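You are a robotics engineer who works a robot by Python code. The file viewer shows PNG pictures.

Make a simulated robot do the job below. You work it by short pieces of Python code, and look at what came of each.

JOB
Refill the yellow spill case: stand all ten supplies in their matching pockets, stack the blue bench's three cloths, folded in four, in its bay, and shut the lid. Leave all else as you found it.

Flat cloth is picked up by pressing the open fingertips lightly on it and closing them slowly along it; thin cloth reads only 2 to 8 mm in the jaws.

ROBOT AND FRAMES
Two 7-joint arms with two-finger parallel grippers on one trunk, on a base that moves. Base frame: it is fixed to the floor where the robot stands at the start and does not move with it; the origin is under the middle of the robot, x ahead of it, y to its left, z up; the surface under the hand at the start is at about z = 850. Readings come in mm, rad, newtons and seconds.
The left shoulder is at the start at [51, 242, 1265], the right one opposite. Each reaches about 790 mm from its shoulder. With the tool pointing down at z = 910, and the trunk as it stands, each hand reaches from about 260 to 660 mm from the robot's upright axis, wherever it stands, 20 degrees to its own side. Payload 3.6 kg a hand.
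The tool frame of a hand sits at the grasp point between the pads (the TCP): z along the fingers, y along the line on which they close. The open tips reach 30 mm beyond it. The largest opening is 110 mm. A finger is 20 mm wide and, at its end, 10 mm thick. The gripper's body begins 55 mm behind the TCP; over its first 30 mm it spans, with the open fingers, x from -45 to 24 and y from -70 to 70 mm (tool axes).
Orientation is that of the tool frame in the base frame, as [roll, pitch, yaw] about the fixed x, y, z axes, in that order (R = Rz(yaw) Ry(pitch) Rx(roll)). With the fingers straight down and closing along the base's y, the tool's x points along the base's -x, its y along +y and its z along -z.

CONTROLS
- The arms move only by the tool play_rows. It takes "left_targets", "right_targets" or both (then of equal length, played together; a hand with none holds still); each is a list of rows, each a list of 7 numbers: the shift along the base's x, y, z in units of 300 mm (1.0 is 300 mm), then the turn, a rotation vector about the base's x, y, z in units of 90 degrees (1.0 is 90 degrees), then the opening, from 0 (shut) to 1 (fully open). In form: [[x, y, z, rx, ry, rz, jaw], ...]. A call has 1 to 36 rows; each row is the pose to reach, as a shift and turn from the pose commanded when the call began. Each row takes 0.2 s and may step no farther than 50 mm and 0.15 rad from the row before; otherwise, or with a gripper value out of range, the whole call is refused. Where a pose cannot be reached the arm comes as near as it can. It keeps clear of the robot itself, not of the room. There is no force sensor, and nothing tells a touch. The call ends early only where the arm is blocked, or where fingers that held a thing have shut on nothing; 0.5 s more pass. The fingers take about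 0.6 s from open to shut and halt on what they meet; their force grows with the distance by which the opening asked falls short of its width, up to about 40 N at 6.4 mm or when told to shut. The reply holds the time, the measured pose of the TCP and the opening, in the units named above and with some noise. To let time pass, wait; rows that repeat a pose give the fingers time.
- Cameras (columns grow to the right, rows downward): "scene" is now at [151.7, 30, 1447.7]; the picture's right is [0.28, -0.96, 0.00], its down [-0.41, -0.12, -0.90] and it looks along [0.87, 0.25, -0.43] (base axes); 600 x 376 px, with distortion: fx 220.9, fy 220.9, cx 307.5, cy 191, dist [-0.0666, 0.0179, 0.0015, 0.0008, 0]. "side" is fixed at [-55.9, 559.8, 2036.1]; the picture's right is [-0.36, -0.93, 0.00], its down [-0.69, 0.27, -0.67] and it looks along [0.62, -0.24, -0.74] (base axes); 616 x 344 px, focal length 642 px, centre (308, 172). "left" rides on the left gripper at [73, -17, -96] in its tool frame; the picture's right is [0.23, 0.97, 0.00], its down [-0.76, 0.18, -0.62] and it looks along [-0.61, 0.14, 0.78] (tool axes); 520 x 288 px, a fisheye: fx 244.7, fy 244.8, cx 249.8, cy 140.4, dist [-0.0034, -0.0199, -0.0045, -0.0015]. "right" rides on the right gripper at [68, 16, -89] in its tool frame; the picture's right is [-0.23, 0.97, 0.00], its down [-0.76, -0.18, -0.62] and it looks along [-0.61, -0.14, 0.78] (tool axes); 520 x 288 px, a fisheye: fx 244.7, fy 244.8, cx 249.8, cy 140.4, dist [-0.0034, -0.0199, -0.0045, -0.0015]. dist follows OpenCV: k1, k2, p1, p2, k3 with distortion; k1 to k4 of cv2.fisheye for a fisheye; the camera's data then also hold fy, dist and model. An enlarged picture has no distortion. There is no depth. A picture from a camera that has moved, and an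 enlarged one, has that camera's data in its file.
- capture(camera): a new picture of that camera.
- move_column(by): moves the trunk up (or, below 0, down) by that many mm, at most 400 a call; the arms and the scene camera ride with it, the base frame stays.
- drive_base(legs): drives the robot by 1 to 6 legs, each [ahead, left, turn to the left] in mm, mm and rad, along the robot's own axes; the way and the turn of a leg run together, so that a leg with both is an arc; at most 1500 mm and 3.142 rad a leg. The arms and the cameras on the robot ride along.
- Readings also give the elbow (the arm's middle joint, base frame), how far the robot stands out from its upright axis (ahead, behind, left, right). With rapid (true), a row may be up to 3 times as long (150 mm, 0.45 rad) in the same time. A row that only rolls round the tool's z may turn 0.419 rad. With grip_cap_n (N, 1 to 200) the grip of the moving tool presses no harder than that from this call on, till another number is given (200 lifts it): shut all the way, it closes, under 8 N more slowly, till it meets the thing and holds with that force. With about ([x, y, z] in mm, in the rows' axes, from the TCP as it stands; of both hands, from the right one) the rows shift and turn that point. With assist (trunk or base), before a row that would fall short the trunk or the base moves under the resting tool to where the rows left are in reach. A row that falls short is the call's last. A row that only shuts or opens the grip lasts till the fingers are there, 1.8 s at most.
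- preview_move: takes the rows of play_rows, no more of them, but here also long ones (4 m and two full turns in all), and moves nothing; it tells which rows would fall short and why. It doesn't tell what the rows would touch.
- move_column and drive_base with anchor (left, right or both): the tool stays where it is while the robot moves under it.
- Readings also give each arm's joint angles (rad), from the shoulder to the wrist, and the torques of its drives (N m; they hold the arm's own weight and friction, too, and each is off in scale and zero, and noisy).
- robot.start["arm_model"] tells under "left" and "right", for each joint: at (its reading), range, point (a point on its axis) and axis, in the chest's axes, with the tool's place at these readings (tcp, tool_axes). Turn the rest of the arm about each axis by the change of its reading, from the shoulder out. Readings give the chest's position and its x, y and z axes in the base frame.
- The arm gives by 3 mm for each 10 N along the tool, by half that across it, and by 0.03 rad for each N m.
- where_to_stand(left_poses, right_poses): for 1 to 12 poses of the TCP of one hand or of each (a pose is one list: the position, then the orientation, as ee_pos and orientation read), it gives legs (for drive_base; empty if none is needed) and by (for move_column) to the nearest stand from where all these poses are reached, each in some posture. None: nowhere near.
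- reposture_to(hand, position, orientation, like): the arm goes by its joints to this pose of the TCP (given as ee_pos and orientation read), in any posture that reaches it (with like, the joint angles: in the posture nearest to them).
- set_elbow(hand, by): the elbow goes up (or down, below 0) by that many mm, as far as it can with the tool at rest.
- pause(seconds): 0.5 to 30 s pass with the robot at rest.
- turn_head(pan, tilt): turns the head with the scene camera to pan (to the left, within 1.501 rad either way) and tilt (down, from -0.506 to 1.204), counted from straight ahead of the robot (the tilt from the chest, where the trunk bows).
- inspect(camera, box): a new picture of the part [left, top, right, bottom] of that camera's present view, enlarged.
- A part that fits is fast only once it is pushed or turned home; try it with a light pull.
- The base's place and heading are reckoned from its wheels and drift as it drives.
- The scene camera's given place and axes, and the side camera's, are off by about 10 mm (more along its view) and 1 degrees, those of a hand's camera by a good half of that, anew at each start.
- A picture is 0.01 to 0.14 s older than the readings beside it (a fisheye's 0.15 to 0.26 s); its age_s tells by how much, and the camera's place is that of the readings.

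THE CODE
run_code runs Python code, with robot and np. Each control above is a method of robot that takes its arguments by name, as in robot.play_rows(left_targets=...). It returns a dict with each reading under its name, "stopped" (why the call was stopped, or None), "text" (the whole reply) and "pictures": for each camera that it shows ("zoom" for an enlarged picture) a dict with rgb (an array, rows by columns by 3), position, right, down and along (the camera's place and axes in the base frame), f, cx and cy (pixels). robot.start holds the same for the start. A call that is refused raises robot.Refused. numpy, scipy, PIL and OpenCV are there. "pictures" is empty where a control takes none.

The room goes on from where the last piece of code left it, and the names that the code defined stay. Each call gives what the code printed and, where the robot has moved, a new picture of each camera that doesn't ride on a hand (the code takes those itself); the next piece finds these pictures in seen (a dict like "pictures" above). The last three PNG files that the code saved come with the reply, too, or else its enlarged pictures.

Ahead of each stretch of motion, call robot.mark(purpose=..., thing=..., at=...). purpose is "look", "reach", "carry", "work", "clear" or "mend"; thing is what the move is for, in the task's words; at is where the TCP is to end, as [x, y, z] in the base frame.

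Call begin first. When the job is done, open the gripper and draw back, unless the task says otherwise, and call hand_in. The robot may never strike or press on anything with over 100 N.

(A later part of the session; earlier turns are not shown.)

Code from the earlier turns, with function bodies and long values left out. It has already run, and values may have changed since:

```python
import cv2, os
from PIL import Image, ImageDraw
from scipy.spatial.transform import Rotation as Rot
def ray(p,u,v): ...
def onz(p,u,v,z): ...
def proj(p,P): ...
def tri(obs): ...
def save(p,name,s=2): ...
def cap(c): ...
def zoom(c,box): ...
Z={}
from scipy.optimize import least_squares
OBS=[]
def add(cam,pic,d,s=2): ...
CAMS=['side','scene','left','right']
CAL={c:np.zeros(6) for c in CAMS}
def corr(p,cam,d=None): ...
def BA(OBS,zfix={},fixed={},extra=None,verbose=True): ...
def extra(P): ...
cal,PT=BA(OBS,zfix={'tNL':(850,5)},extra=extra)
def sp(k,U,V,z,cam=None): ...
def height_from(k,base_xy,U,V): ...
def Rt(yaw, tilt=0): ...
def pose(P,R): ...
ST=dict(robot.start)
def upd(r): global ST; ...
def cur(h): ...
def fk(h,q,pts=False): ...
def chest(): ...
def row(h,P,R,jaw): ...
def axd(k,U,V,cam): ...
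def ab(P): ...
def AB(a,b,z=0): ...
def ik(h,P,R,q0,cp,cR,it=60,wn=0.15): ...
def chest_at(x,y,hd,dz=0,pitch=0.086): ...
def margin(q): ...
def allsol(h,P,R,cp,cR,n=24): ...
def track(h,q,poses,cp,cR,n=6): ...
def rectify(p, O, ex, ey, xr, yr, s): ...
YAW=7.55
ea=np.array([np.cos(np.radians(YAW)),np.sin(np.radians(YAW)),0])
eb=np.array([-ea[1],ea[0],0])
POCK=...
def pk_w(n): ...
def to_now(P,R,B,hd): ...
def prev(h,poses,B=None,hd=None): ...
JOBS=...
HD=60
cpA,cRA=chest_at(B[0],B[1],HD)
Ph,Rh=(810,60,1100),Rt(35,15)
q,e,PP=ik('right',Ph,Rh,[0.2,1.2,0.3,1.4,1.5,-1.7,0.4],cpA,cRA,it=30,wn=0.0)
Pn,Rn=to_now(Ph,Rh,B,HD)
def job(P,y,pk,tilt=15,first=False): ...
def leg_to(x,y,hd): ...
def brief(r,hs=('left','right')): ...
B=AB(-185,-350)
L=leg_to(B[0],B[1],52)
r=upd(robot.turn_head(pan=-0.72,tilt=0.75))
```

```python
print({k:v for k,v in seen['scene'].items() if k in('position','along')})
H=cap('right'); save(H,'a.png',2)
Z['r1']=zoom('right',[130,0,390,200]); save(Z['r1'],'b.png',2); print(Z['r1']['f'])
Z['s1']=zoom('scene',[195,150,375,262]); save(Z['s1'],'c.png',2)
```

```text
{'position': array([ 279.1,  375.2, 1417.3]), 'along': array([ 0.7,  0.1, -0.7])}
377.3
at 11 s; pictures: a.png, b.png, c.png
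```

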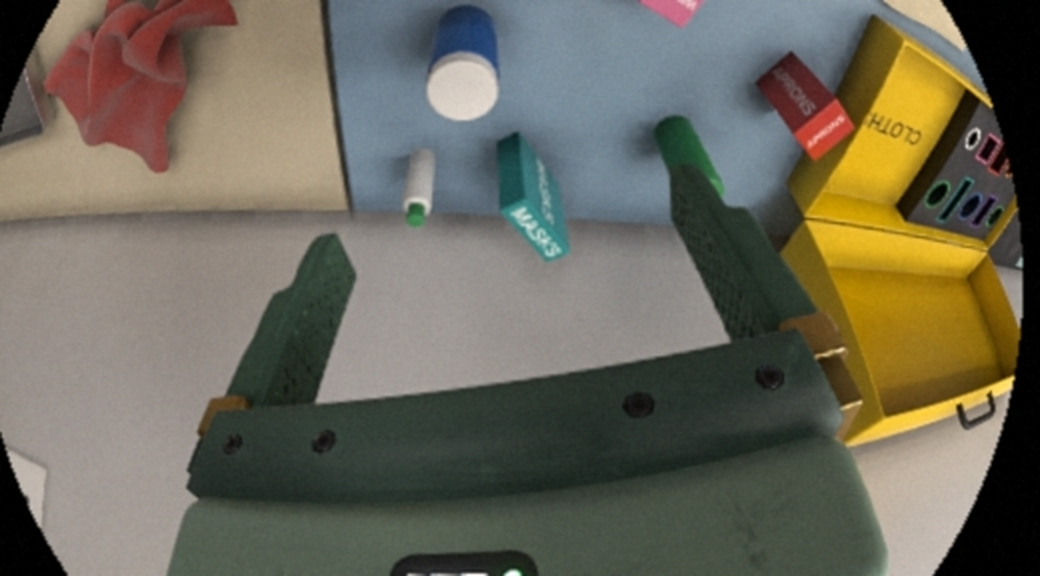

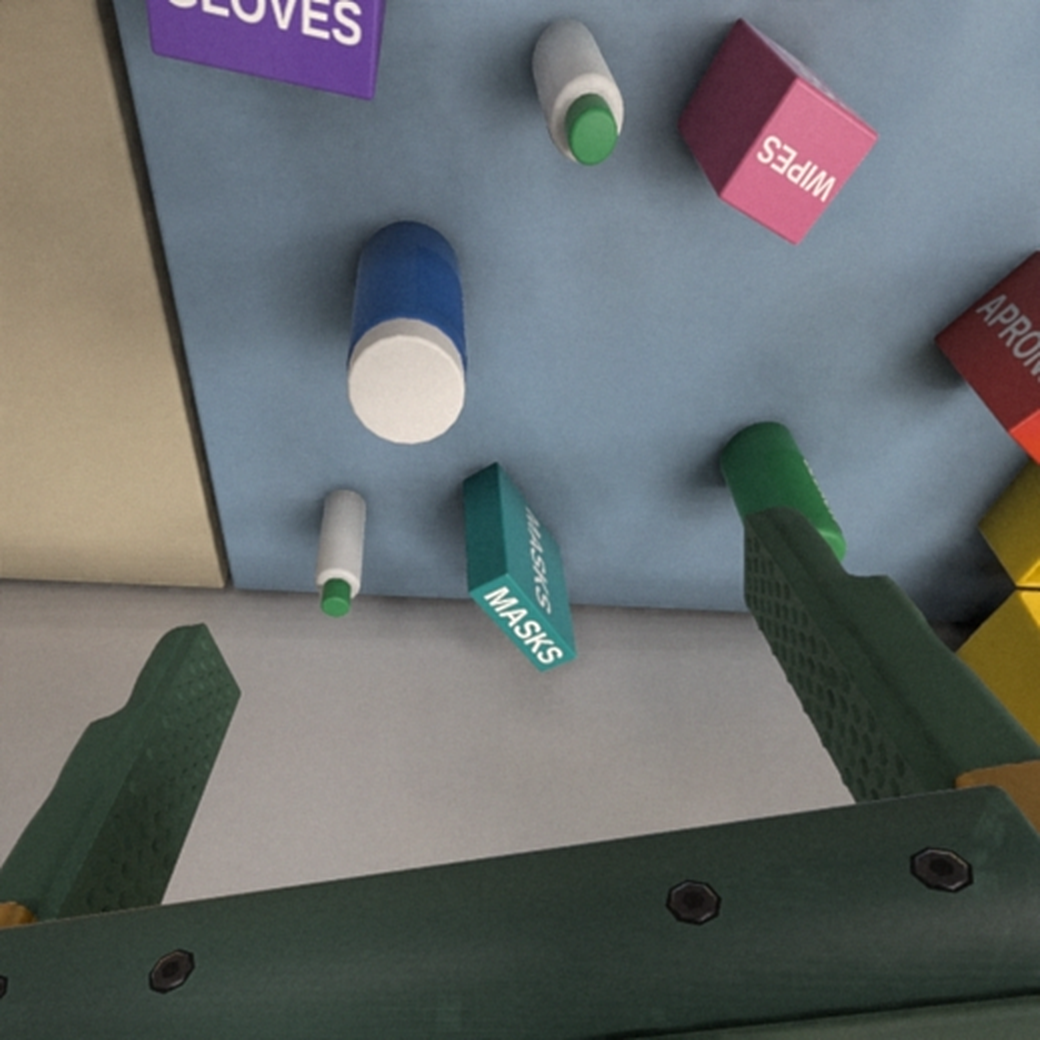

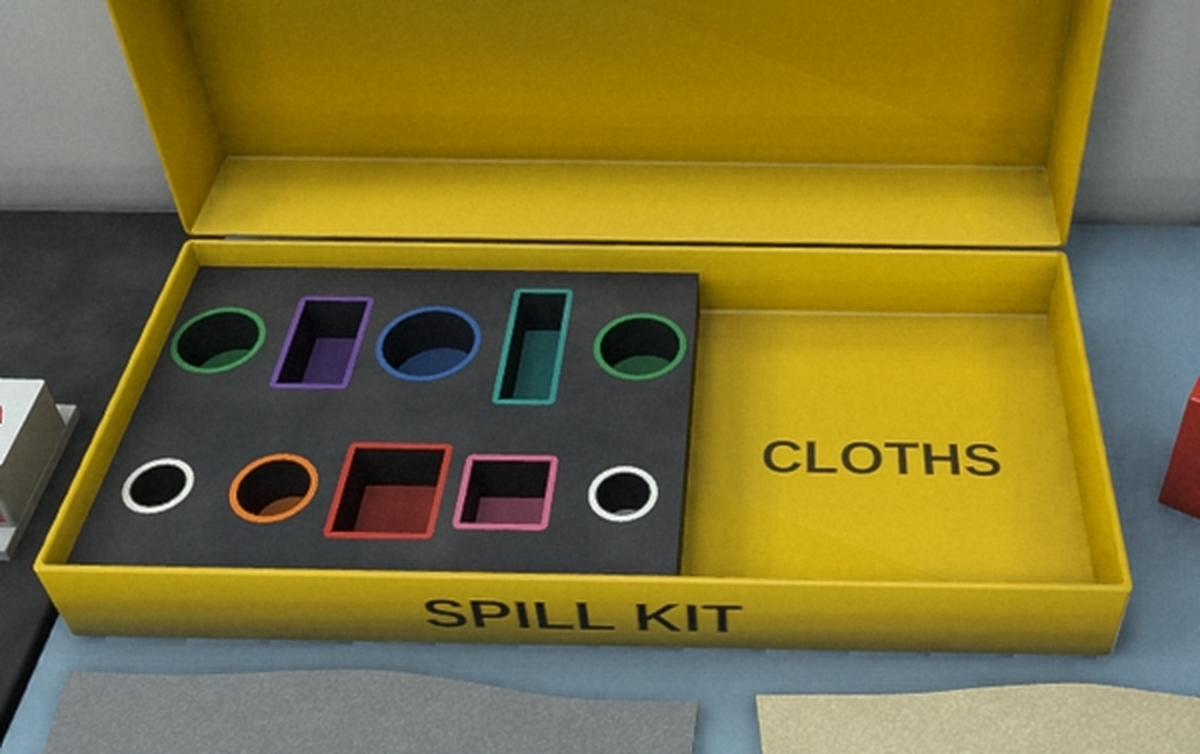

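```python
OB=[]
def addo(cam,pic,grp,stand,d,s=2):
    for n,(u,v) in d.items(): OB.append(dict(cam=cam,pic=pic,n=n,u=u/s,v=v/s,g=grp,s=stand))
for c,p,n,u,v in OBS:
    if (c,n) in [('right','beFL'),('right','glT_FL')]: continue
    OB.append(dict(cam=c,pic=p,n=n,u=u,v=v,g=c+'0',s=0))
addo('side',Z['side_sup1'],'side0',0,dict(maT_FL=(724,234),maT_BL=(497,170),maT_BR=(522,124),maT_FR=(746,188),maB_FL=(705,424),w1T=(877,92),grT=(1030,354),b1T=(360,395),tFR=(912,67)))
addo('side',Z['side_sup3'],'side0',0,dict(apT_FL=(295,461),apT_BL=(295,340),apT_BR=(431,340),wiB_FR=(974,554)))
addo('scene',Z['scene_sup2'],'scene0',0,dict(maT_FL=(707,158),maT_BL=(602,80),maT_BR=(635,68),maT_FR=(741,144),maB_FL=(689,307),w1T=(876,142),grT=(851,289),b1T=(400,126),w2T=(732,441),tFR=(979,202),
  apT_FL=(110,272),apT_FR=(183,310),apT_BL=(178,219),apT_BR=(250,254),apB_FR=(186,448),wiT_BL=(521,391),wiT_BR=(605,418),glT_FL=(916,513),glT_BL=(918,451),glB_FL=(888,690),wiB_FR=(562,608)))
addo('right',Z['r1'],'r1',1,dict(maT_FL=(507,574),maT_FR=(470,593),maT_BL=(577,656),maT_BR=(543,671),maB_FL=(498,463),w1T=(336,602),grT=(406,389),w2T=(592,137),tFR=(233,588),
  wiT_FR=(797,78),wiT_FL=(878,135),wiT_BL=(798,244),wiT_BR=(720,195),wiB_FR=(741,18),glT_BL=(372,99),glT_BR=(153,53)))
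addo('scene',Z['s1'],'s1',1,dict(gL=(219,340),bl=(429,343),gR=(640,346),wL=(158,485),og=(273,487),wR=(623,493),puBL=(302,296),puBR=(376,297),puFR=(347,388),puFL=(270,387),
  teBL=(513,289),teBR=(573,290),teFR=(556,405),teFL=(492,404),cBL=(187,240),cBR=(1066,252),cFL=(35,567),cFR=(1131,590),foamBR=(698,274),beFL=(757,696),grFR=(698,702),grFL=(71,671)))
addo('right',H,'r1',1,dict(wR=(972,139),gR=(938,194),cFRb=(873,15)))
# finger tips in the tool frame, seen by the right camera
def camtool(p,h,st):
    P=np.array(st[h+'_ee_pos']);R=Rot.from_euler('xyz',st[h+'_orientation']); return P,R
Pt,Rtl=camtool(Z['r1'],'right',ST)
FING=[('right',Z['r1'],Pt+Rtl.apply(x),u/2,v/2) for x,(u,v) in [((10,55,30),(746,519)),((-10,55,30),(745,607)),((10,-55,30),(205,624)),((-10,-55,30),(241,692))]]
Pt,Rtl=camtool(Z['left_cl'],'left',robot.start)
FING+=[('left',Z['left_cl'],Pt+Rtl.apply(x),u/2,v/2) for x,(u,v) in [((10,55,30),(872,567)),((-10,55,30),(841,624)),((10,-55,30),(424,467)),((-10,-55,30),(425,540))]]
for c,p,X,u,v in FING: print(c,proj(p,X)[0]*2,(2*u,2*v))
STB={0:np.zeros(3),1:np.array([155.5,322.2,0])}
def BA2(OB,FING,PT0,fs=1.0):
    from collections import Counter
    cnt=Counter(o['n'] for o in OB); names=[n for n in cnt if cnt[n]>=2]; obs=[o for o in OB if o['n'] in names]
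    idx={n:i for i,n in enumerate(names)}; G=sorted({o['g'] for o in obs}); SS=sorted({o['s'] for o in obs})
    X0=[PT0[n] if n in PT0 else tri([(o['pic'],o['u'],o['v']) for o in obs if o['n']==n])[0] for n in names]
    def prep(p,u,v):
        o,d=ray(p,u,v); R=np.stack([p['right'],p['down'],p['along']],1); U,_,Vt=np.linalg.svd(R); dc=np.linalg.solve(R,d); dc/=np.linalg.norm(dc)
        return o,U@Vt,dc,max(0.8/p['f']*dc[2],0.0005)
    pre=[prep(o['pic'],o['u'],o['v']) for o in obs]
    O,RR,DC,SG=[np.array([a[i] for a in pre]) for i in range(4)]
    ci=np.array([CAMS.index(o['cam']) for o in obs]);gi=np.array([G.index(o['g']) for o in obs]);si=np.array([SS.index(o['s']) for o in obs]);PI=np.array([idx[o['n']] for o in obs])
    SB=np.array([STB[s] for s in SS]); fp=[prep(p,u,v) for c,p,X,u,v in FING]
    pri=np.array([[7,7,15,.012,.012,.012],[7,7,15,.012,.012,.012],[4,4,8,.008,.008,.008],[4,4,8,.008,.008,.008]])
    gp=np.array([[2,2,2,.004,.004,.004] if g[0] in 'rl' else ([.01]*3+[1e-5]*3 if g.startswith('side') else [1,1,1,.002,.002,.002]) for g in G])
    spri=np.array([[.01,.01,1e-5] if s==0 else [20,20,.04] for s in SS])
    n1=24+6*len(G); n2=n1+3*len(SS)
    def res(x,det=False):
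        D=x[:24].reshape(4,6); Dg=x[24:n1].reshape(-1,6); Ds=x[n1:n2].reshape(-1,3); X=x[n2:].reshape(-1,3)
        W=X[PI]-SB[si]; c,s=np.cos(Ds[si,2]),np.sin(Ds[si,2])
        W=np.stack([c*W[:,0]-s*W[:,1]+Ds[si,0],s*W[:,0]+c*W[:,1]+Ds[si,1],W[:,2]],1)+SB[si]
        DD=D[ci]+Dg[gi]
        Q=np.einsum('nji,nj->ni',RR,W-O)-DD[:,:3]
        Q=np.einsum('nji,nj->ni',Rot.from_rotvec(DD[:,3:]).as_matrix(),Q); dist=np.linalg.norm(Q,axis=1); e=Q/dist[:,None]-DC
        fr=[]
        for (c_,p,Xf,u,v),(o,R,dc,sg) in zip(FING,fp):
            d=D[CAMS.index(c_)]; q=Rot.from_rotvec(d[3:]).inv().apply(R.T@(Xf-o)-d[:3]); fr.append(q-dc*np.linalg.norm(q))
        if det: return np.linalg.norm(e,axis=1)*dist,np.array(fr)
        P={n:X[i] for n,i in idx.items()}
        return np.concatenate([(e/SG[:,None]).ravel(),(D/pri).ravel(),(Dg/gp).ravel(),(Ds/spri).ravel(),np.ravel(fr)/fs,extra(P),[(P['tNL'][2]-850)/10]])
    x0=np.r_[np.array([CAL[c] for c in CAMS]).ravel(),np.zeros(n2-24),np.ravel(X0)]
    s=least_squares(res,x0,loss='soft_l1',f_scale=2,x_scale='jac',max_nfev=60)
    x=s.x; D=x[:24].reshape(4,6); e,fr=res(x,True)
    for c,d in zip(CAMS,D): print(c,d[:3],np.degrees(d[3:]).round(2).tolist())
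    for g,d in zip(G,x[24:n1].reshape(-1,6)): print(' g',g,d[:3],np.degrees(d[3:]).round(2).tolist())
    Ds=x[n1:n2].reshape(-1,3); print('stands',[(d[0].round(1),d[1].round(1),np.degrees(d[2]).round(2)) for d in Ds])
    print('rms',np.sqrt((e**2).mean()),[(o['g'],o['n'],round(float(v),1)) for o,v in zip(obs,e) if v>1.5],'fing',np.linalg.norm(fr,axis=1))
    return {c:d for c,d in zip(CAMS,D)},{n:x[n2:].reshape(-1,3)[i] for n,i in idx.items()},dict(zip(SS,Ds))
cal2,PT2,DS=BA2(OB,FING,PT)
for n in ['bl','gL','gR','wL','wR','cFL','cFLb','cFRb','tNL','tFR','beNL','maT_FL','maT_FR','maT_BL','maT_BR','maB_FL','w1T','w2T','grT','b1T','b2T','orT']: print(n,PT2[n],end='; ')
```

```text
right [781.5 465.6] (746.0, 519.0)
right [778.5 572.2] (745.0, 607.0)
right [159.6 598.8] (205.0, 624.0)
right [207.4 683.5] (241.0, 692.0)
left [878.9 577.2] (872.0, 567.0)
left [846. 637.] (841.0, 624.0)
left [440.2 483.7] (424.0, 467.0)
left [441.2 558. ] (425.0, 540.0)
side [-1.   3.6  2.7] [-0.1, -0.01, -0.01]
scene [-3.4  3.3 24.3] [-0.33, -0.06, 0.28]
left [1.3 3.9 2.9] [0.34, 0.5, -0.08]
right [ -0.4  -1.  -19. ] [0.71, -0.27, -0.62]
 g left0 [ 1.1 -0.6 -0.6] [0.14, 0.14, -0.0]
 g r1 [ 0.2  1.6 -1.5] [-0.04, -0.27, -0.58]
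 g right0 [-1.1  0.2  2.2] [0.13, 0.13, 0.41]
 g s1 [ 0.  -0.2 -0.1] [0.02, 0.01, -0.01]
 g scene0 [-0.1  0.2  0.1] [-0.03, -0.01, 0.01]
 g side0 [-0.  0.  0.] [-0.0, -0.0, -0.0]
stands [(np.float64(0.0), np.float64(-0.0), np.float64(-0.0)), (np.float64(-1.1), np.float64(2.4), np.float64(0.3))]
rms 0.7493124872593434 [('right0', 'gL', 2.1), ('right0', 'bl', 3.1), ('right0', 'gR', 3.4), ('right0', 'wR', 1.8), ('right0', 'cFL', 2.1), ('right0', 'beNR', 3.0), ('right0', 'grFR', 2.4), ('scene0', 'wiT_FR', 1.9), ('side0', 'glT_FL', 1.9), ('left0', 'cFLb', 1.9), ('r1', 'w1T', 1.6)] fing [0.8 0.5 0.4 1.  0.6 0.8 0.3 0.8]
bl [764.1 620.2 880.8]; gL [750.  724.5 880.9]; gR [778.  515.4 881.1]; wL [658.5 712.3 881.1]; wR [687.  503.4 881.1]; cFL [599.9 734.5 895.4]; cFLb [597.6 732.9 848.9]; cFRb [659.3 282.3 850.4]; tNL [290.3 699.7 849.1]; tFR [1001.2 -105.2  843.9]; beNL [342.7 396.7 853.6]; maT_FL [880.   27.6 930.7]; maT_FR [894.2  13.8 931.2]; maT_BL [929.4  78.6 929.6]; maT_BR [943.3  64.6 930.3]; maB_FL [878.8  27.7 848.7]; w1T [923.  -45.  922.9]; w2T [719.2   8.5 922.3]; grT [799.2 -31.5 936.7]; b1T [847.  157.9 945.3]; b2T [626.5  80.3 946.9]; orT [556.8  88.9 941.6];
at 11 s; pictures: none, as the robot has not moved
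```

```python
CAL.update(cal2); TZ=849.5
def w2t(P,s=1):
    d=DS[s]; W=np.array(P,float)-STB[s]; c,sn=np.cos(d[2]),np.sin(d[2])
    return np.array([c*W[0]-sn*W[1]+d[0],sn*W[0]+c*W[1]+d[1],W[2]])+STB[s]
CMD={}
def sync(hs=('left','right')):
    for h in hs:
        P,R=cur(h); CMD[h]=(P,R,min(1,ST[h+'_gripper_width']/110+0.002))
sync()
from scipy.spatial.transform import Slerp
def dense(h,wps,rad=40):
    pts=[CMD[h]]+[(np.array(w[0],float),w[1],w[2]) for w in wps]
    Ps=np.array([p[0] for p in pts]); n=len(pts)
    u=np.linspace(0,n-1,(n-1)*60+1); i=np.minimum(u.astype(int),n-2); f=u-i
    P=Ps[i]*(1-f[:,None])+Ps[i+1]*f[:,None]
    for k in range(1,n-1):
        rk=wps[k-1][3] if len(wps[k-1])>3 else rad
        l0=np.linalg.norm(Ps[k]-Ps[k-1]);l1=np.linalg.norm(Ps[k+1]-Ps[k])
        if rk<=0 or l0<1 or l1<1: continue
        f0=min(.5,rk/l0);f1=min(.5,rk/l1); A=Ps[k]+(Ps[k-1]-Ps[k])*f0; C=Ps[k]+(Ps[k+1]-Ps[k])*f1
        m=(u>=k-f0)&(u<=k+f1); t=np.where(u[m]<k,.5*(u[m]-k+f0)/f0,.5+.5*(u[m]-k)/f1)[:,None]
        P[m]=(1-t)**2*A+2*t*(1-t)*Ps[k]+t**2*C
    R=Slerp(np.arange(n),Rot.concatenate([p[1] for p in pts]))(u)
    J=np.interp(u,np.arange(n),[p[2] for p in pts])
    return P,R,J
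def plan(W,v=44,w=0.135,ease=(1,1),rad=40,nmin=1):
    D={h:dense(h,W[h],rad) for h in W}
    ds=0
    for h,(P,R,J) in D.items():
        d=np.maximum(np.linalg.norm(np.diff(P,axis=0),axis=1)/v,(R[1:]*R[:-1].inv()).magnitude()/w); d=np.maximum(d,np.abs(np.diff(J))/0.33)
        ds=np.maximum(ds,d)
    s=np.r_[0,np.cumsum(ds+1e-9)]; L=s[-1]
    n=max(nmin,1)
    while True:
        wt=np.ones(n)
        if n>=3:
            if ease[0]: wt[0]=.55
            if ease[1]: wt[-1]=.4; wt[-2]=.75
        if wt.sum()>=L: break
        n+=1
    ss=np.cumsum(wt)/wt.sum()*L; k=np.interp(ss,s,np.arange(len(s))); k0=np.minimum(k.astype(int),len(s)-2); f=k-k0
    out={}
    for h,(P,R,J) in D.items():
        out[h]=[(P[a]*(1-b)+P[a+1]*b,Rot.from_rotvec((R[a+1]*R[a].inv()).as_rotvec()*b)*R[a],J[a]*(1-b)+J[a+1]*b) for a,b in zip(k0,f)]
    return out
def torows(h,seq):
    p0,R0,_=CMD[h]
    return [[float(x) for x in list((P-p0)/300)+list((R*R0.inv()).as_rotvec()/(np.pi/2))+[min(1,max(0,j))]] for P,R,j in seq]
class Halt(Exception): pass
def play(S,quiet=False,check=True,**kw):
    n=len(next(iter(S.values())))
    for a in range(0,n,36):
        args={h+'_targets':torows(h,S[h][a:a+36]) for h in S}
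        if check:
            t=robot.preview_move(**args)['text']
            if 'every row is in reach' not in t: raise Halt('preview: '+t[:400])
        r=upd(robot.play_rows(**args,**kw))
        for h in S: CMD[h]=S[h][min(a+36,n)-1]
        err=max(np.linalg.norm(cur(h)[0]-CMD[h][0]) for h in S)
        if r['stopped'] or err>8:
            brief(r,tuple(S)); js={h:CMD[h][2] for h in S}; sync(tuple(S))
            for h in S: CMD[h]=(CMD[h][0],CMD[h][1],js[h])
            raise Halt('stopped %s err %.1f'%(r['stopped'],err))
    if not quiet: brief(r,tuple(S))
    return r
def go(h,wps,v=44,w=0.135,ease=(1,1),rad=40,nmin=1,**kw): return play(plan({h:wps},v,w,ease,rad,nmin),**kw)
def jaw(h,j,**kw): return play({h:[(CMD[h][0],CMD[h][1],j)]},check=False,**kw)
def mark(p,t,at): robot.mark(purpose=p,thing=t,at=[round(float(x),1) for x in at])
def dirv(y): return np.array([np.cos(np.radians(y)),np.sin(np.radians(y)),0.])
UP=np.array([0,0,1.])
def grasp_tcp(c,top,dtip,R,off=0,yaw=0):
    z=R.as_matrix()[:,2]; M=np.array([c[0],c[1],top-dtip/2])+dirv(yaw)*off
    return M+z*((dtip/2)/(-z[2])-30)
MOD=dict(masks=('box',71,21,82),gloves=('box',55,28.8,86),aprons=('box',45,39,73),wipes=('box',33,33,67),
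  bleach=('cyl',[(18.2,0,81),(11,82,97)]),white=('cyl',[(10.9,0,61),(7,62,74)]),gran=('cyl',[(21.2,0,73),(20.5,74,87)]),orange=('cyl',[(14.85,0,92)]))
mc=w2t(np.mean([PT2[n] for n in ['maT_FL','maT_FR','maT_BL','maT_BR']],0)); dv=PT2['maT_BL']+PT2['maT_BR']-PT2['maT_FL']-PT2['maT_FR']; my=np.degrees(np.arctan2(dv[1],dv[0]))+0.3
print(mc,my)
R=Rt(my,22); G=grasp_tcp(mc,931,35,R,-10,my); print(G)
mark('reach','masks box',G)
go('right',[(G+UP*85-dirv(my)*20,R,.42),(G+UP*52,R,.42)])
Z['h']=zoom('right',[150,0,370,220]); save(Z['h'],'a.png',2)
```

```text
[912.1  52.6 930.4] 46.246266625477176
[902.3  42.3 923.8]
t=13.0 stopped=None
 right [902.3, 42.2, 975.7] [3.138, 0.382, -2.334] w=46.0 q=[-0.04, 0.91, 1.02, 1.13, 1.53, -1.99, -0.22] elb=[574.0, 38.0, 1093.0]
at 13 s; pictures: scene, side, a.png
```

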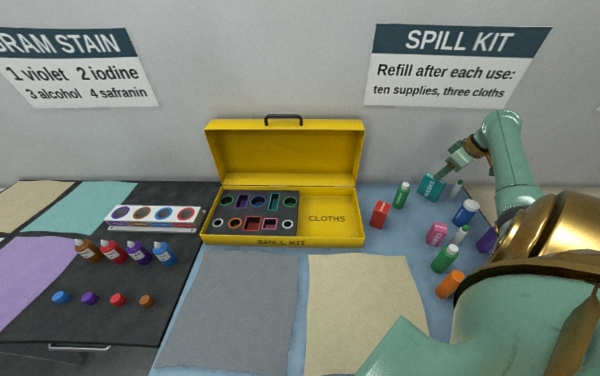

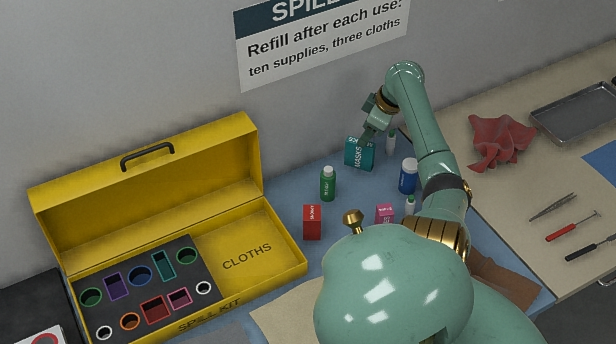

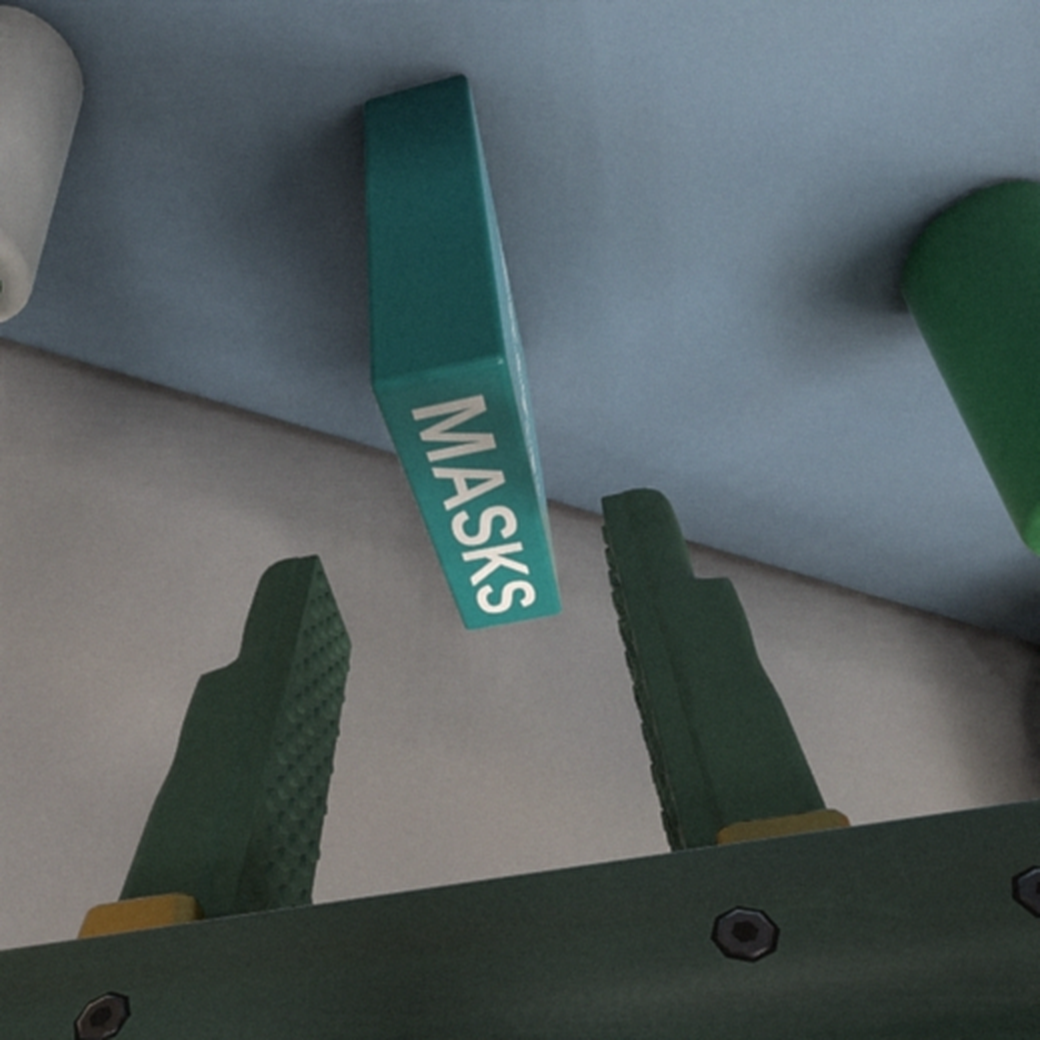

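```python
from scipy.ndimage import map_coordinates, gaussian_filter
def model_edges(m,x,cam):
    # x: cx,cy,z0,yaw(deg),[tilt a, tilt b]; returns points, tangents, tag
    c=np.array(x[:3],float); R=Rot.from_euler('z',x[3],degrees=True)
    if len(x)>4: R=R*Rot.from_euler('xy',x[4:6],degrees=True)
    R=R.as_matrix(); e=R.T@(cam-c); P=[];T=[];K=[]
    def seg(A,B,tag,n=14):
        A=np.array(A,float);B=np.array(B,float)
        for t in np.linspace(.1,.9,n): P.append(A+(B-A)*t);T.append((B-A)/np.linalg.norm(B-A));K.append(tag)
    if m[0]=='box':
        a,b,h=m[1]/2,m[2]/2,m[3]
        vis={'+x':e[0]>a,'-x':e[0]<-a,'+y':e[1]>b,'-y':e[1]<-b}
        for s,f in((1,'+x'),(-1,'-x')):
            seg((s*a,-b,h),(s*a,b,h),'t' if not vis[f] else 'i')
            if vis[f]: seg((s*a,-b,0),(s*a,b,0),'b',24)
        for s,f in((1,'+y'),(-1,'-y')):
            seg((-a,s*b,h),(a,s*b,h),'t' if not vis[f] else 'i')
            if vis[f]: seg((-a,s*b,0),(a,s*b,0),'b')
        for sx,fx in((1,'+x'),(-1,'-x')):
            for sy,fy in((1,'+y'),(-1,'-y')):
                if vis[fx]!=vis[fy]: seg((sx*a,sy*b,0),(sx*a,sy*b,h),'s',20)
    else:
        d=np.hypot(e[0],e[1]); ph=np.arctan2(e[1],e[0])
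        for i,(r,z0,z1) in enumerate(m[1]):
            al=np.arccos(min(1,r/d))
            if i==0:
                for s in(1,-1): seg((r*np.cos(ph+s*al),r*np.sin(ph+s*al),z0),(r*np.cos(ph+s*al),r*np.sin(ph+s*al),z1-3),'s',20)
                for t in np.linspace(-al*.9,al*.9,30): P.append(np.array([r*np.cos(ph+t),r*np.sin(ph+t),0.5]));T.append(np.array([-np.sin(ph+t),np.cos(ph+t),0]));K.append('b')
            if i==len(m[1])-1:
                for t in np.linspace(al*1.05,2*np.pi-al*1.05,30): P.append(np.array([r*np.cos(ph+t),r*np.sin(ph+t),z1-.5]));T.append(np.array([-np.sin(ph+t),np.cos(ph+t),0]));K.append('t')
    return np.array(P)@R.T+c,np.array(T)@R.T,np.array(K)
def lab(p,s=1.0):
    L=cv2.cvtColor(np.asarray(p['rgb']).astype(np.float32)/255,cv2.COLOR_RGB2Lab); return [gaussian_filter(L[...,i],s) for i in range(3)]
def finger_mask(p,h,w):
    P,R=cur(h); M=np.zeros(p['rgb'].shape[:2],np.uint8)
    for s in(1,-1):
        for (z0,z1,t) in((8,31,11),(-55,10,20)):
            X=[P+R.apply((x,s*(w/2+y),z)) for x in(-11,11) for y in(-.5,t) for z in(z0,z1)]
            cv2.fillConvexPoly(M,cv2.convexHull(proj(p,X).astype(np.int32)),1)
    X=[P+R.apply((x,y,z)) for x in(-45,24) for y in(-60,60) for z in(-55,-70)]
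    cv2.fillConvexPoly(M,cv2.convexHull(np.clip(proj(p,X),-5000,5000).astype(np.int32)),1)
    return cv2.dilate(M,np.ones((5,5),np.uint8))
def search(Lb,uv,nr,Rr,mask=None,lw=0.6):
    ts=np.arange(-Rr-2,Rr+2.01,.5); X=uv[:,None,:]+ts[None,:,None]*nr[:,None,:]-.5
    tg=np.stack([nr[:,1],-nr[:,0]],1); g=0
    for i,c in enumerate(Lb):
        pr=sum(map_coordinates(c,[X[...,1]+k*tg[:,1:2],X[...,0]+k*tg[:,0:1]],order=1,mode='nearest') for k in(-1.5,0,1.5))/3
        g=g+((pr[:,4:]-pr[:,:-4])*(lw if i==0 else 1))**2
    g=np.sqrt(g); t=ts[2:-2]; gw=g*np.exp(-.5*(t/(Rr*.9))**2); j=np.clip(gw.argmax(1),1,len(t)-2); n=np.arange(len(uv))
    a,b,c=g[n,j-1],g[n,j],g[n,j+1]; off=t[j]+np.clip(.25*(a-c)/np.minimum(a-2*b+c,-1e-6),-.5,.5)
    Hh,Ww=Lb[0].shape; ok=(uv[:,0]>3)&(uv[:,0]<Ww-3)&(uv[:,1]>3)&(uv[:,1]<Hh-3)&(b>1.2)
    if mask is not None: ok&=mask[np.clip(uv[:,1].astype(int),0,Hh-1),np.clip(uv[:,0].astype(int),0,Ww-1)]==0
    return off,ok
def fit_obj(p,m,x0,sig,mask=None,radii=(12,8,5,3,3),tags='tbs'):
    Lb=lab(p); x0=np.array(x0,float); x=x0.copy(); sig=np.array(sig,float); cam=np.array(p['position'])
    for Rr in radii:
        def pj(xx):
            P,T,K=model_edges(m,xx,cam); return P,T,K,proj(p,P)
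        P,T,K,uv=pj(x); d=proj(p,P+T*.5)-uv; d/=np.linalg.norm(d,axis=1)[:,None]+1e-9; nr=np.stack([-d[:,1],d[:,0]],1)
        off,ok=search(Lb,uv,nr,Rr,mask); ok&=np.array([k in tags for k in K])
        J=[]
        for i in range(len(x)):
            xx=x.copy(); xx[i]+=1e-3; u2=pj(xx)[3]
            J.append(((u2-uv)*nr).sum(1)/1e-3 if len(u2)==len(uv) else np.zeros(len(uv)))
        J=np.array(J).T
        s=least_squares(lambda dx:np.r_[(J[ok]@dx-off[ok])/.7,],np.zeros(len(x)),loss='cauchy',f_scale=max(1,Rr/3),max_nfev=1)
        dx=np.zeros(len(x))
        for it in range(12):
            e=J[ok]@dx-off[ok]; wt=1/(1+(e/(max(.8,Rr/4)))**2) if it else np.ones(ok.sum())
            A=J[ok].T@(J[ok]*wt[:,None])/4+np.diag(1/sig**2); b=J[ok].T@(off[ok]*wt)/4-(x-x0)/sig**2
            dx=np.linalg.solve(A,b)
        x=x+dx
    e=J[ok]@dx-off[ok]
    return x,dict(n=int(ok.sum()),med=round(float(np.median(np.abs(e))),2),inl=round(float((np.abs(e)<1).mean()),2))
def overlay(p,sets,name,s=1.5,crop=None):
    im=Image.fromarray(np.asarray(p['rgb']).astype(np.uint8)); im=im.resize((int(im.width*s),int(im.height*s)),Image.LANCZOS); d=ImageDraw.Draw(im)
    for P,col in sets:
        for u,v in proj(p,P)*s: d.ellipse([u-1.3,v-1.3,u+.3,v+.3],fill=col)
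    if crop: im=im.crop([int(c*s) for c in crop])
    im.save(name)
def hpic(h='right',box=(150,0,370,220)): return corr(zoom(h,box),h)
p=corr(Z['h'],'right'); mk=finger_mask(p,'right',46)
x,info=fit_obj(p,MOD['masks'],[mc[0],mc[1],TZ,my],[5,5,3,3],mk); print(x,info)
x2,info=fit_obj(p,MOD['masks'],list(x)+[0,0],[5,5,3,3,2,2],mk,radii=(4,3,3)); print(x2,info)
overlay(p,[(model_edges(MOD['masks'],x,p['position'])[0],'red')],'a.png')
```

```text
[914.4  58.1 846.5  46.4] {'n': 106, 'med': 0.22, 'inl': 0.75}
[914.   58.5 846.5  46.7   0.5  -0.1] {'n': 106, 'med': 0.11, 'inl': 0.97}
at 13 s; pictures: a.png
```

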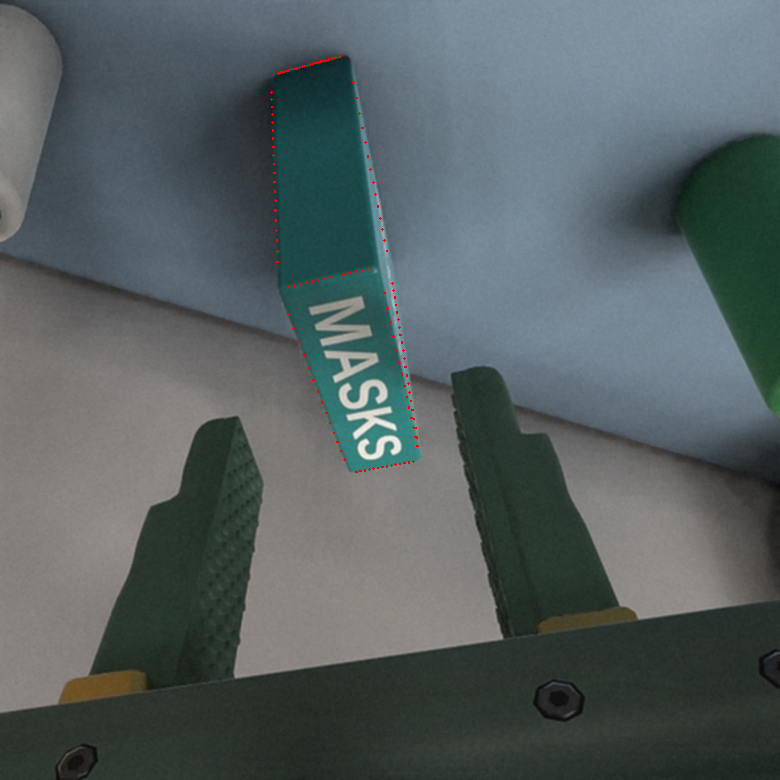

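```python
pA=p; xA=x2.copy()
my=46.5; R=Rt(my,22); G=grasp_tcp(x2,929.5,35,R,-13,my); print(G)
mark('reach','masks box',G)
go('right',[(G+UP*25,R,.36),(G,R,.33)],v=25,quiet=True)
jaw('right',0,grip_cap_n=20)
pB=hpic(); mk=finger_mask(pB,'right',21)
xB,info=fit_obj(pB,MOD['masks'],list(xA),[4,4,4,3,2,2],mk); print(xB,info)
overlay(pB,[(model_edges(MOD['masks'],xB,pB['position'])[0],'red')],'a.png')
```

```text
[902.2  46.1 922.3]
t=15.1 stopped=None
 right [902.2, 45.8, 922.7] [3.138, 0.382, -2.335] w=21.3 q=[-0.01, 0.86, 0.96, 1.04, 1.42, -1.82, -0.36] elb=[570.0, 49.0, 1079.0]
[914.8  58.3 845.5  46.    0.3   0.6] {'n': 69, 'med': 0.17, 'inl': 0.9}
at 15 s; pictures: scene, side, a.png
```

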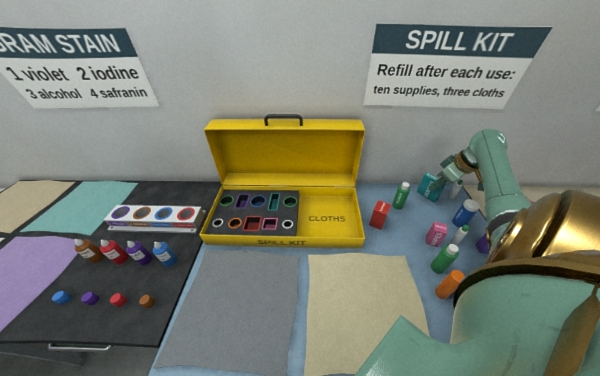

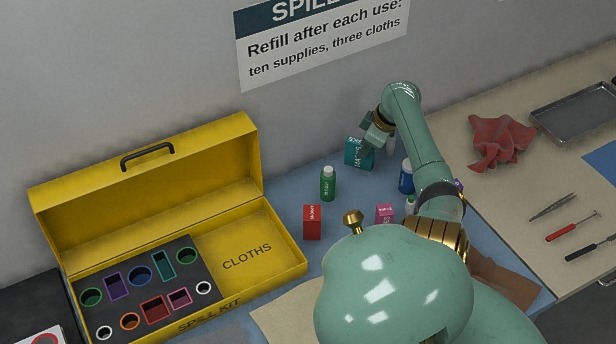

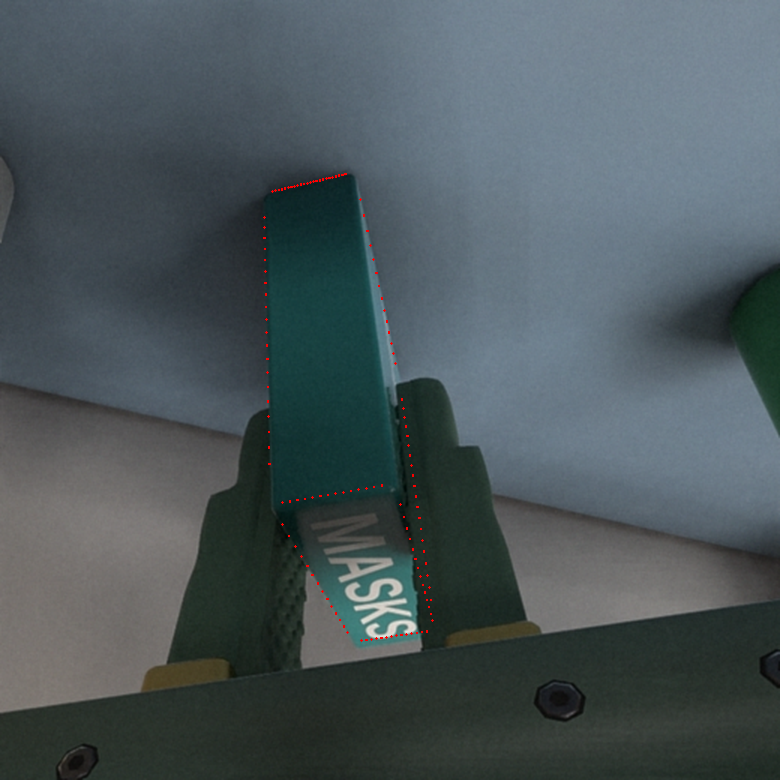

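```python
def mk_model(m,d):
    if m[0]=='box': return ('box',m[1]+d[0],m[2]+d[1],m[3]+d[2])
    L=[list(s) for s in m[1]]; L[0][0]+=d[0]
    if len(L)>1: L[-1][0]+=d[1]
    else: pass
    L[-1][2]+=d[2]
    return ('cyl',[tuple(s) for s in L])
def occluded(P,cam,fst):
    # is the segment cam->P blocked by a finger or the gripper's body?
    T,R,w=fst; a=R.inv().apply(cam-T); b=R.inv().apply(P-T); occ=np.zeros(len(P),bool)
    boxes=[((-46,-65,-90),(26,65,-53))]
    for s in(1,-1):
        for z0,z1,t in((8,31.5,11.5),(-56,10,20)):
            ys=sorted((s*(w/2-.8),s*(w/2+t))); boxes.append(((-11.5,ys[0],z0),(11.5,ys[1],z1)))
    d=b-a; d[np.abs(d)<1e-9]=1e-9
    for lo,hi in boxes:
        t0=(np.array(lo)-a)/d; t1=(np.array(hi)-a)/d; tn=np.minimum(t0,t1).max(1); tf=np.maximum(t0,t1).min(1)
        occ|=(tn<tf)&(tf>0)&(tn<1.0)
    return occ
def hpic(h='right',box=(150,0,370,220)):
    r=upd(robot.inspect(camera=h,box=[float(b) for b in box])); p=corr(r['pictures']['zoom'],h); p['fst']=(*cur(h),ST[h+'_gripper_width']); return p
def fitm(ps,m,x0,sig,radii=(12,8,5,3,3),tags='tbsi'):
    x0=np.array(list(x0)+[0]*(9-len(x0)),float); x=x0.copy(); sig=np.array(list(sig)+[1e-3]*(9-len(sig)),float); Ls=[p.setdefault('lab',lab(p)) for p in ps]
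    for Rr in radii:
        Js=[];Os=[]
        for p,Lb in zip(ps,Ls):
            cam=np.array(p['position'])
            def pj(xx):
                P,T,K=model_edges(mk_model(m,xx[6:]),xx[:6],cam); return P,T,K,proj(p,P)
            P,T,K,uv=pj(x); d=proj(p,P+T*.5)-uv; d/=np.linalg.norm(d,axis=1)[:,None]+1e-9; nr=np.stack([-d[:,1],d[:,0]],1)
            off,ok=search(Lb,uv,nr,Rr); ok&=np.array([k in tags for k in K])
            if 'fst' in p: ok&=~occluded(P,cam,p['fst'])
            J=[]
            for i in range(9):
                xx=x.copy(); xx[i]+=1e-3; u2=pj(xx)[3]
                J.append(((u2-uv)*nr).sum(1)/1e-3 if len(u2)==len(uv) else np.zeros(len(uv)))
            Js.append(np.array(J).T[ok]);Os.append(off[ok])
        J=np.vstack(Js);off=np.concatenate(Os); dx=np.zeros(9)
        for it in range(15):
            e=J@dx-off; wt=1/(1+(e/(max(.6,Rr/4)))**2) if it else np.ones(len(off))
            A=J.T@(J*wt[:,None])/2+np.diag(1/sig**2); b=J.T@(off*wt)/2-(x-x0)/sig**2
            dx=np.linalg.solve(A,b)
        x=x+dx
    e=J@dx-off
    return x,dict(n=len(e),med=round(float(np.median(np.abs(e))),2),inl=round(float((np.abs(e)<1).mean()),2))
pB['fst']=(*cur('right'),21.3)
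xM,info=fitm([pA,pB],MOD['masks'],xA,[5,5,5,3,1,1,1.5,1,2]); print(xM.round(2).tolist(),info)
Mm=mk_model(MOD['masks'],xM[6:]); print(Mm)
for p in (pA,pB): print(fitm([p],Mm,xM[:6],[3,3,3,2,1,1],radii=(5,3,3)))
overlay(pB,[(model_edges(Mm,xM[:6],pB['position'])[0],'red')],'a.png',2,crop=(130,90,390,450))
# pocket rings
def ring_pts(n,grow):
    a,b,L,W=POCK[n]; P=[];N=[]
    if W is None:
        for t in np.linspace(0,2*np.pi,40,endpoint=False): d=np.array([np.cos(t),np.sin(t),0]); P.append(np.array([a,b,0])+d*(L/2+grow));N.append(d)
    else:
        for s in(1,-1):
            for t in np.linspace(-.42,.42,12):
                P.append(np.array([a+s*(L/2+grow),b+t*W,0]));N.append(np.array([s,0,0.]))
                P.append(np.array([a+t*L,b+s*(W/2+grow),0]));N.append(np.array([0,s,0.]))
    return np.array(P),np.array(N)
def caseR(x): return Rot.from_euler('z',x[3],degrees=True)*Rot.from_euler('xy',x[4:6],degrees=True)
def hidden(P,cam,objs):
    hid=np.zeros(len(P),bool)
    for m,x in objs:
        R=Rot.from_euler('z',x[3],degrees=True); ts=np.linspace(0.0,.8,70)[None,:,None]
        Q=(P[:,None,:]+(cam-P)[:,None,:]*ts-np.array(x[:3]))@R.as_matrix()
        if m[0]=='box': ins=(np.abs(Q[...,0])<m[1]/2+1)&(np.abs(Q[...,1])<m[2]/2+1)&(Q[...,2]>-1)&(Q[...,2]<m[3]+1)
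        else: ins=(np.hypot(Q[...,0],Q[...,1])<m[1][0][0]+1)&(Q[...,2]>-1)&(Q[...,2]<m[1][-1][2]+1)
        hid|=ins.any(1)
    return hid
def fit_case(p,x0,sig=(6,6,5,1.5,.5,.5),objs=[],names=None,radii=(7,5,3,1.5,1.5)):
    a=np.asarray(p['rgb']).astype(np.float32); V=gaussian_filter(a.max(2)+(a.max(2)-a.min(2)),.8)
    PN=[ring_pts(n,1.5) for n in (names or POCK)]; P0=np.vstack([q[0] for q in PN]); N0=np.vstack([q[1] for q in PN])
    x0=np.array(x0,float); x=x0.copy(); sig=np.array(sig,float); cam=np.array(p['position']); Hh,Ww=V.shape
    for Rr in radii:
        R=caseR(x); P=R.apply(P0)+x[:3]; N=R.apply(N0); ts=np.arange(-Rr-3,Rr+3.01,.1)
        ok=((P-cam)@p['along']>20)&~hidden(P,cam,objs)&~hidden(P+N*3,cam,objs)&~hidden(P-N*3,cam,objs)
        if 'fst' in p: ok&=~occluded(P,cam,p['fst'])
        uv=proj(p,(P[:,None,:]+ts[None,:,None]*N[:,None,:]).reshape(-1,3)).reshape(len(P),-1,2)-.5
        ok&=(uv[:,:,0].min(1)>0)&(uv[:,:,0].max(1)<Ww-1)&(uv[:,:,1].min(1)>0)&(uv[:,:,1].max(1)<Hh-1)
        pr=map_coordinates(V,[uv[...,1],uv[...,0]],order=1,mode='nearest'); g=np.gradient(gaussian_filter(pr,(0,2)),axis=1)
        up=g[:,15:-45]; dn=-g[:,45:-15]; sc=np.sqrt(np.maximum(up,0)*np.maximum(dn,0)); t=ts[30:-30]
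        j=(sc*np.exp(-.5*(t/Rr/1.3)**2)).argmax(1); off=t[j]; ok&=sc[np.arange(len(P)),j]>1.0
        q=proj(p,P+N*off[:,None]); 
        def res(xx):
            Px=caseR(xx).apply(P0[ok])+xx[:3]; Nx=caseR(xx).apply(N0[ok]); u0=proj(p,Px); Tn=np.cross(Nx,UP); d=proj(p,Px+Tn*.5)-u0; d/=np.linalg.norm(d,axis=1)[:,None]
            return (q[ok]-u0)[:,0]*d[:,1]-(q[ok]-u0)[:,1]*d[:,0]
        s=least_squares(lambda xx:np.r_[res(xx)/max(1,Rr/1.5),(xx-x0)/sig*.7],x,loss='cauchy',f_scale=1.); x=s.x
    e=res(x); return x,dict(n=int(ok.sum()),med=round(float(np.median(np.abs(e))),2),inl=round(float((np.abs(e)<1).mean()),2))
c0=w2t(PT2['bl']); XC=np.array([*c0,YAW+.3,0,0])
xs,info=fit_case(corr(Z['s1'],'scene'),XC); print(XC,xs.round(2).tolist(),info)
```

```text
[913.96, 57.84, 846.87, 46.39, -0.06, -0.57, -0.89, -0.1, 0.44] {'n': 207, 'med': 0.24, 'inl': 0.84}
('box', np.float64(70.1095016747011), np.float64(20.896340523608245), np.float64(82.43879835289428))
(array([913.6,  58.1, 847. ,  46.7,   0.3,  -0.6,  -0. ,   0. ,  -0. ]), {'n': 134, 'med': 0.2, 'inl': 0.97})
(array([913.5,  57.3, 847.2,  46.3,  -0.1,   0.8,   0. ,  -0. ,   0. ]), {'n': 78, 'med': 0.14, 'inl': 0.96})
[761.4 625.8 880.8   7.8   0.    0. ] [763.44, 627.0, 878.27, 8.1, 0.02, 0.26] {'n': 432, 'med': 0.08, 'inl': 1.0}
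at 15 s; pictures: a.png
```

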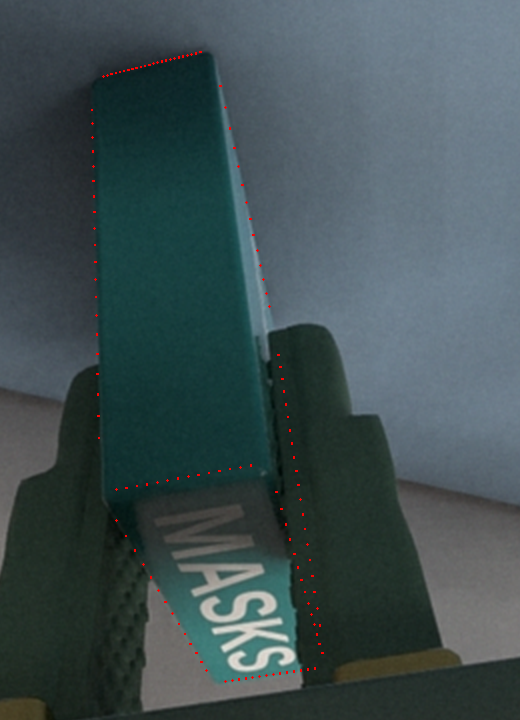

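```python
XC=np.array([762.5,626.5,879.5,8.0,0,0])
def pkt(n,X=None):
    X=XC if X is None else X; return caseR(X).apply([POCK[n][0],POCK[n][1],0])+X[:3]
def inhand(x,h='right'):
    P,R=cur(h); Ro=Rot.from_euler('z',x[3],degrees=True)*Rot.from_euler('xy',x[4:6],degrees=True)
    return R.inv().apply(np.array(x[:3])-P),R.inv()*Ro
def objnow(IH,h='right'):
    P,R=cur(h); Ro=R*IH[1]; yaw=np.degrees(np.arctan2(Ro.as_matrix()[1,0],Ro.as_matrix()[0,0])); t=(Rot.from_euler('z',-yaw,degrees=True)*Ro).as_euler('xyz',degrees=True)
    return np.r_[P+R.apply(IH[0]),yaw,t[0],t[1]]
def CA(a,b,z): P=caseR([0,0,0,XC[3],0,0]).apply([a,b,0])+XC[:3]; P[2]=z; return P
IH=inhand([913.5,57.3,847.2,46.4,0,0]); tilt=22
R1=Rt(XC[3],tilt); Hv=pkt('teal')+UP*10-R1.apply(IH[0]); print(Hv)
G,R0,_=CMD['right']
mark('carry','masks box',Hv-UP*37)
go('right',[(G+UP*50-ea*5,R0,0),(G+UP*125-ea*45,Rt(42,tilt),0),(CA(-45,-400,1045),Rt(22,tilt),0),(Hv+UP*55-ea*22-eb*40,R1,0),(Hv+UP*22,R1,0,15),(Hv,R1,0)])
def look(m,pk,objs=[],save_='a.png',box=(150,0,370,220)):
    global pH,xo,xc
    pH=hpic(box=box); x0=objnow(IH)
    xo,i1=fitm([pH],m,x0,[1.5,1.5,1.5,1,1,1],radii=(6,4,3,3)); xo=xo[:6]
    xc,i2=fit_case(pH,XC,objs=[(m,xo)]+objs,sig=(6,6,5,1.5,1,1))
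    d=caseR(xc).inv().apply(xo[:3]-pkt(pk,xc)); d0=caseR(xc).inv().apply(x0[:3]-pkt(pk,xc))
    print('obj pred',x0.round(1),'fit',xo.round(1),i1); print('case',xc.round(2).tolist(),i2); print('obj-pocket (a,b,z) fit',d,'pred',d0,'dyaw',round(xo[3]-xc[3],2))
    ring=np.vstack([caseR(xc).apply(ring_pts(n,0)[0])+xc[:3] for n in POCK]); ring=ring[(ring-pH['position'])@pH['along']>20]
    overlay(pH,[(model_edges(m,xo,pH['position'])[0],'red'),(ring,'yellow')],save_,1.7)
    return d
d=look(Mm,'teal')
def scene_look(m,pk,name='b.png',cam='scene'):
    p=corr(cap(cam),cam); u,v=proj(p,pkt(pk)+UP*15)[0]; hw=50; hh=31 if cam=='scene' else 28
    p=corr(zoom(cam,[u-hw,v-hh,u+hw,v+hh]),cam)
    xs,i2=fit_case(p,XC,objs=[(m,xo)],sig=(6,6,3,1,.3,.3))
    rel=caseR(xc).inv().apply(xo[:3]-xc[:3]); x0=np.r_[caseR(xs).apply(rel)+xs[:3],xo[3]-xc[3]+xs[3],xo[4:6]-xc[4:6]+xs[4:6]]
    p['fst']=(*cur('right'),ST['right_gripper_width'])
    x1,i1=fitm([p],m,x0,[2,2,.05,.3,.5,.5],radii=(5,3,2,2),tags='bs')
    print(cam,'case',xs.round(1),i2,'obj-pocket at same z',caseR(xs).inv().apply(x1[:3]-pkt(pk,xs)),i1)
    overlay(p,[(model_edges(m,x1[:6],p['position'])[0][::2],'red')],name,1.5)
scene_look(Mm,'teal')
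```

```text
[753.7 572.2 965. ]
t=19.2 stopped=None
 right [753.7, 572.9, 965.0] [3.142, 0.384, -3.002] w=20.9 q=[0.86, 0.52, -0.66, 1.46, 1.19, -2.12, 1.92] elb=[616.0, 287.0, 1083.0]
obj pred [769.9 574.7 889.5   8.1  -0.2  -0.1] fit [770.1 575.4 889.6   8.   -0.1   0.5] {'n': 77, 'med': 0.1, 'inl': 0.99}
case [762.3, 634.44, 883.9, 8.4, 0.4, 0.99] {'n': 123, 'med': 0.16, 'inl': 1.0}
obj-pocket (a,b,z) fit [-1.  -6.5  6.1] pred [-1.3 -7.2  6. ] dyaw -0.43
scene case [763.4 626.9 878.7   8.1  -0.    0.3] {'n': 304, 'med': 0.15, 'inl': 0.99} obj-pocket at same z [-3.4 -7.4  6.1] {'n': 60, 'med': 0.17, 'inl': 0.9}
at 19 s; pictures: scene, side, a.png, b.png
```

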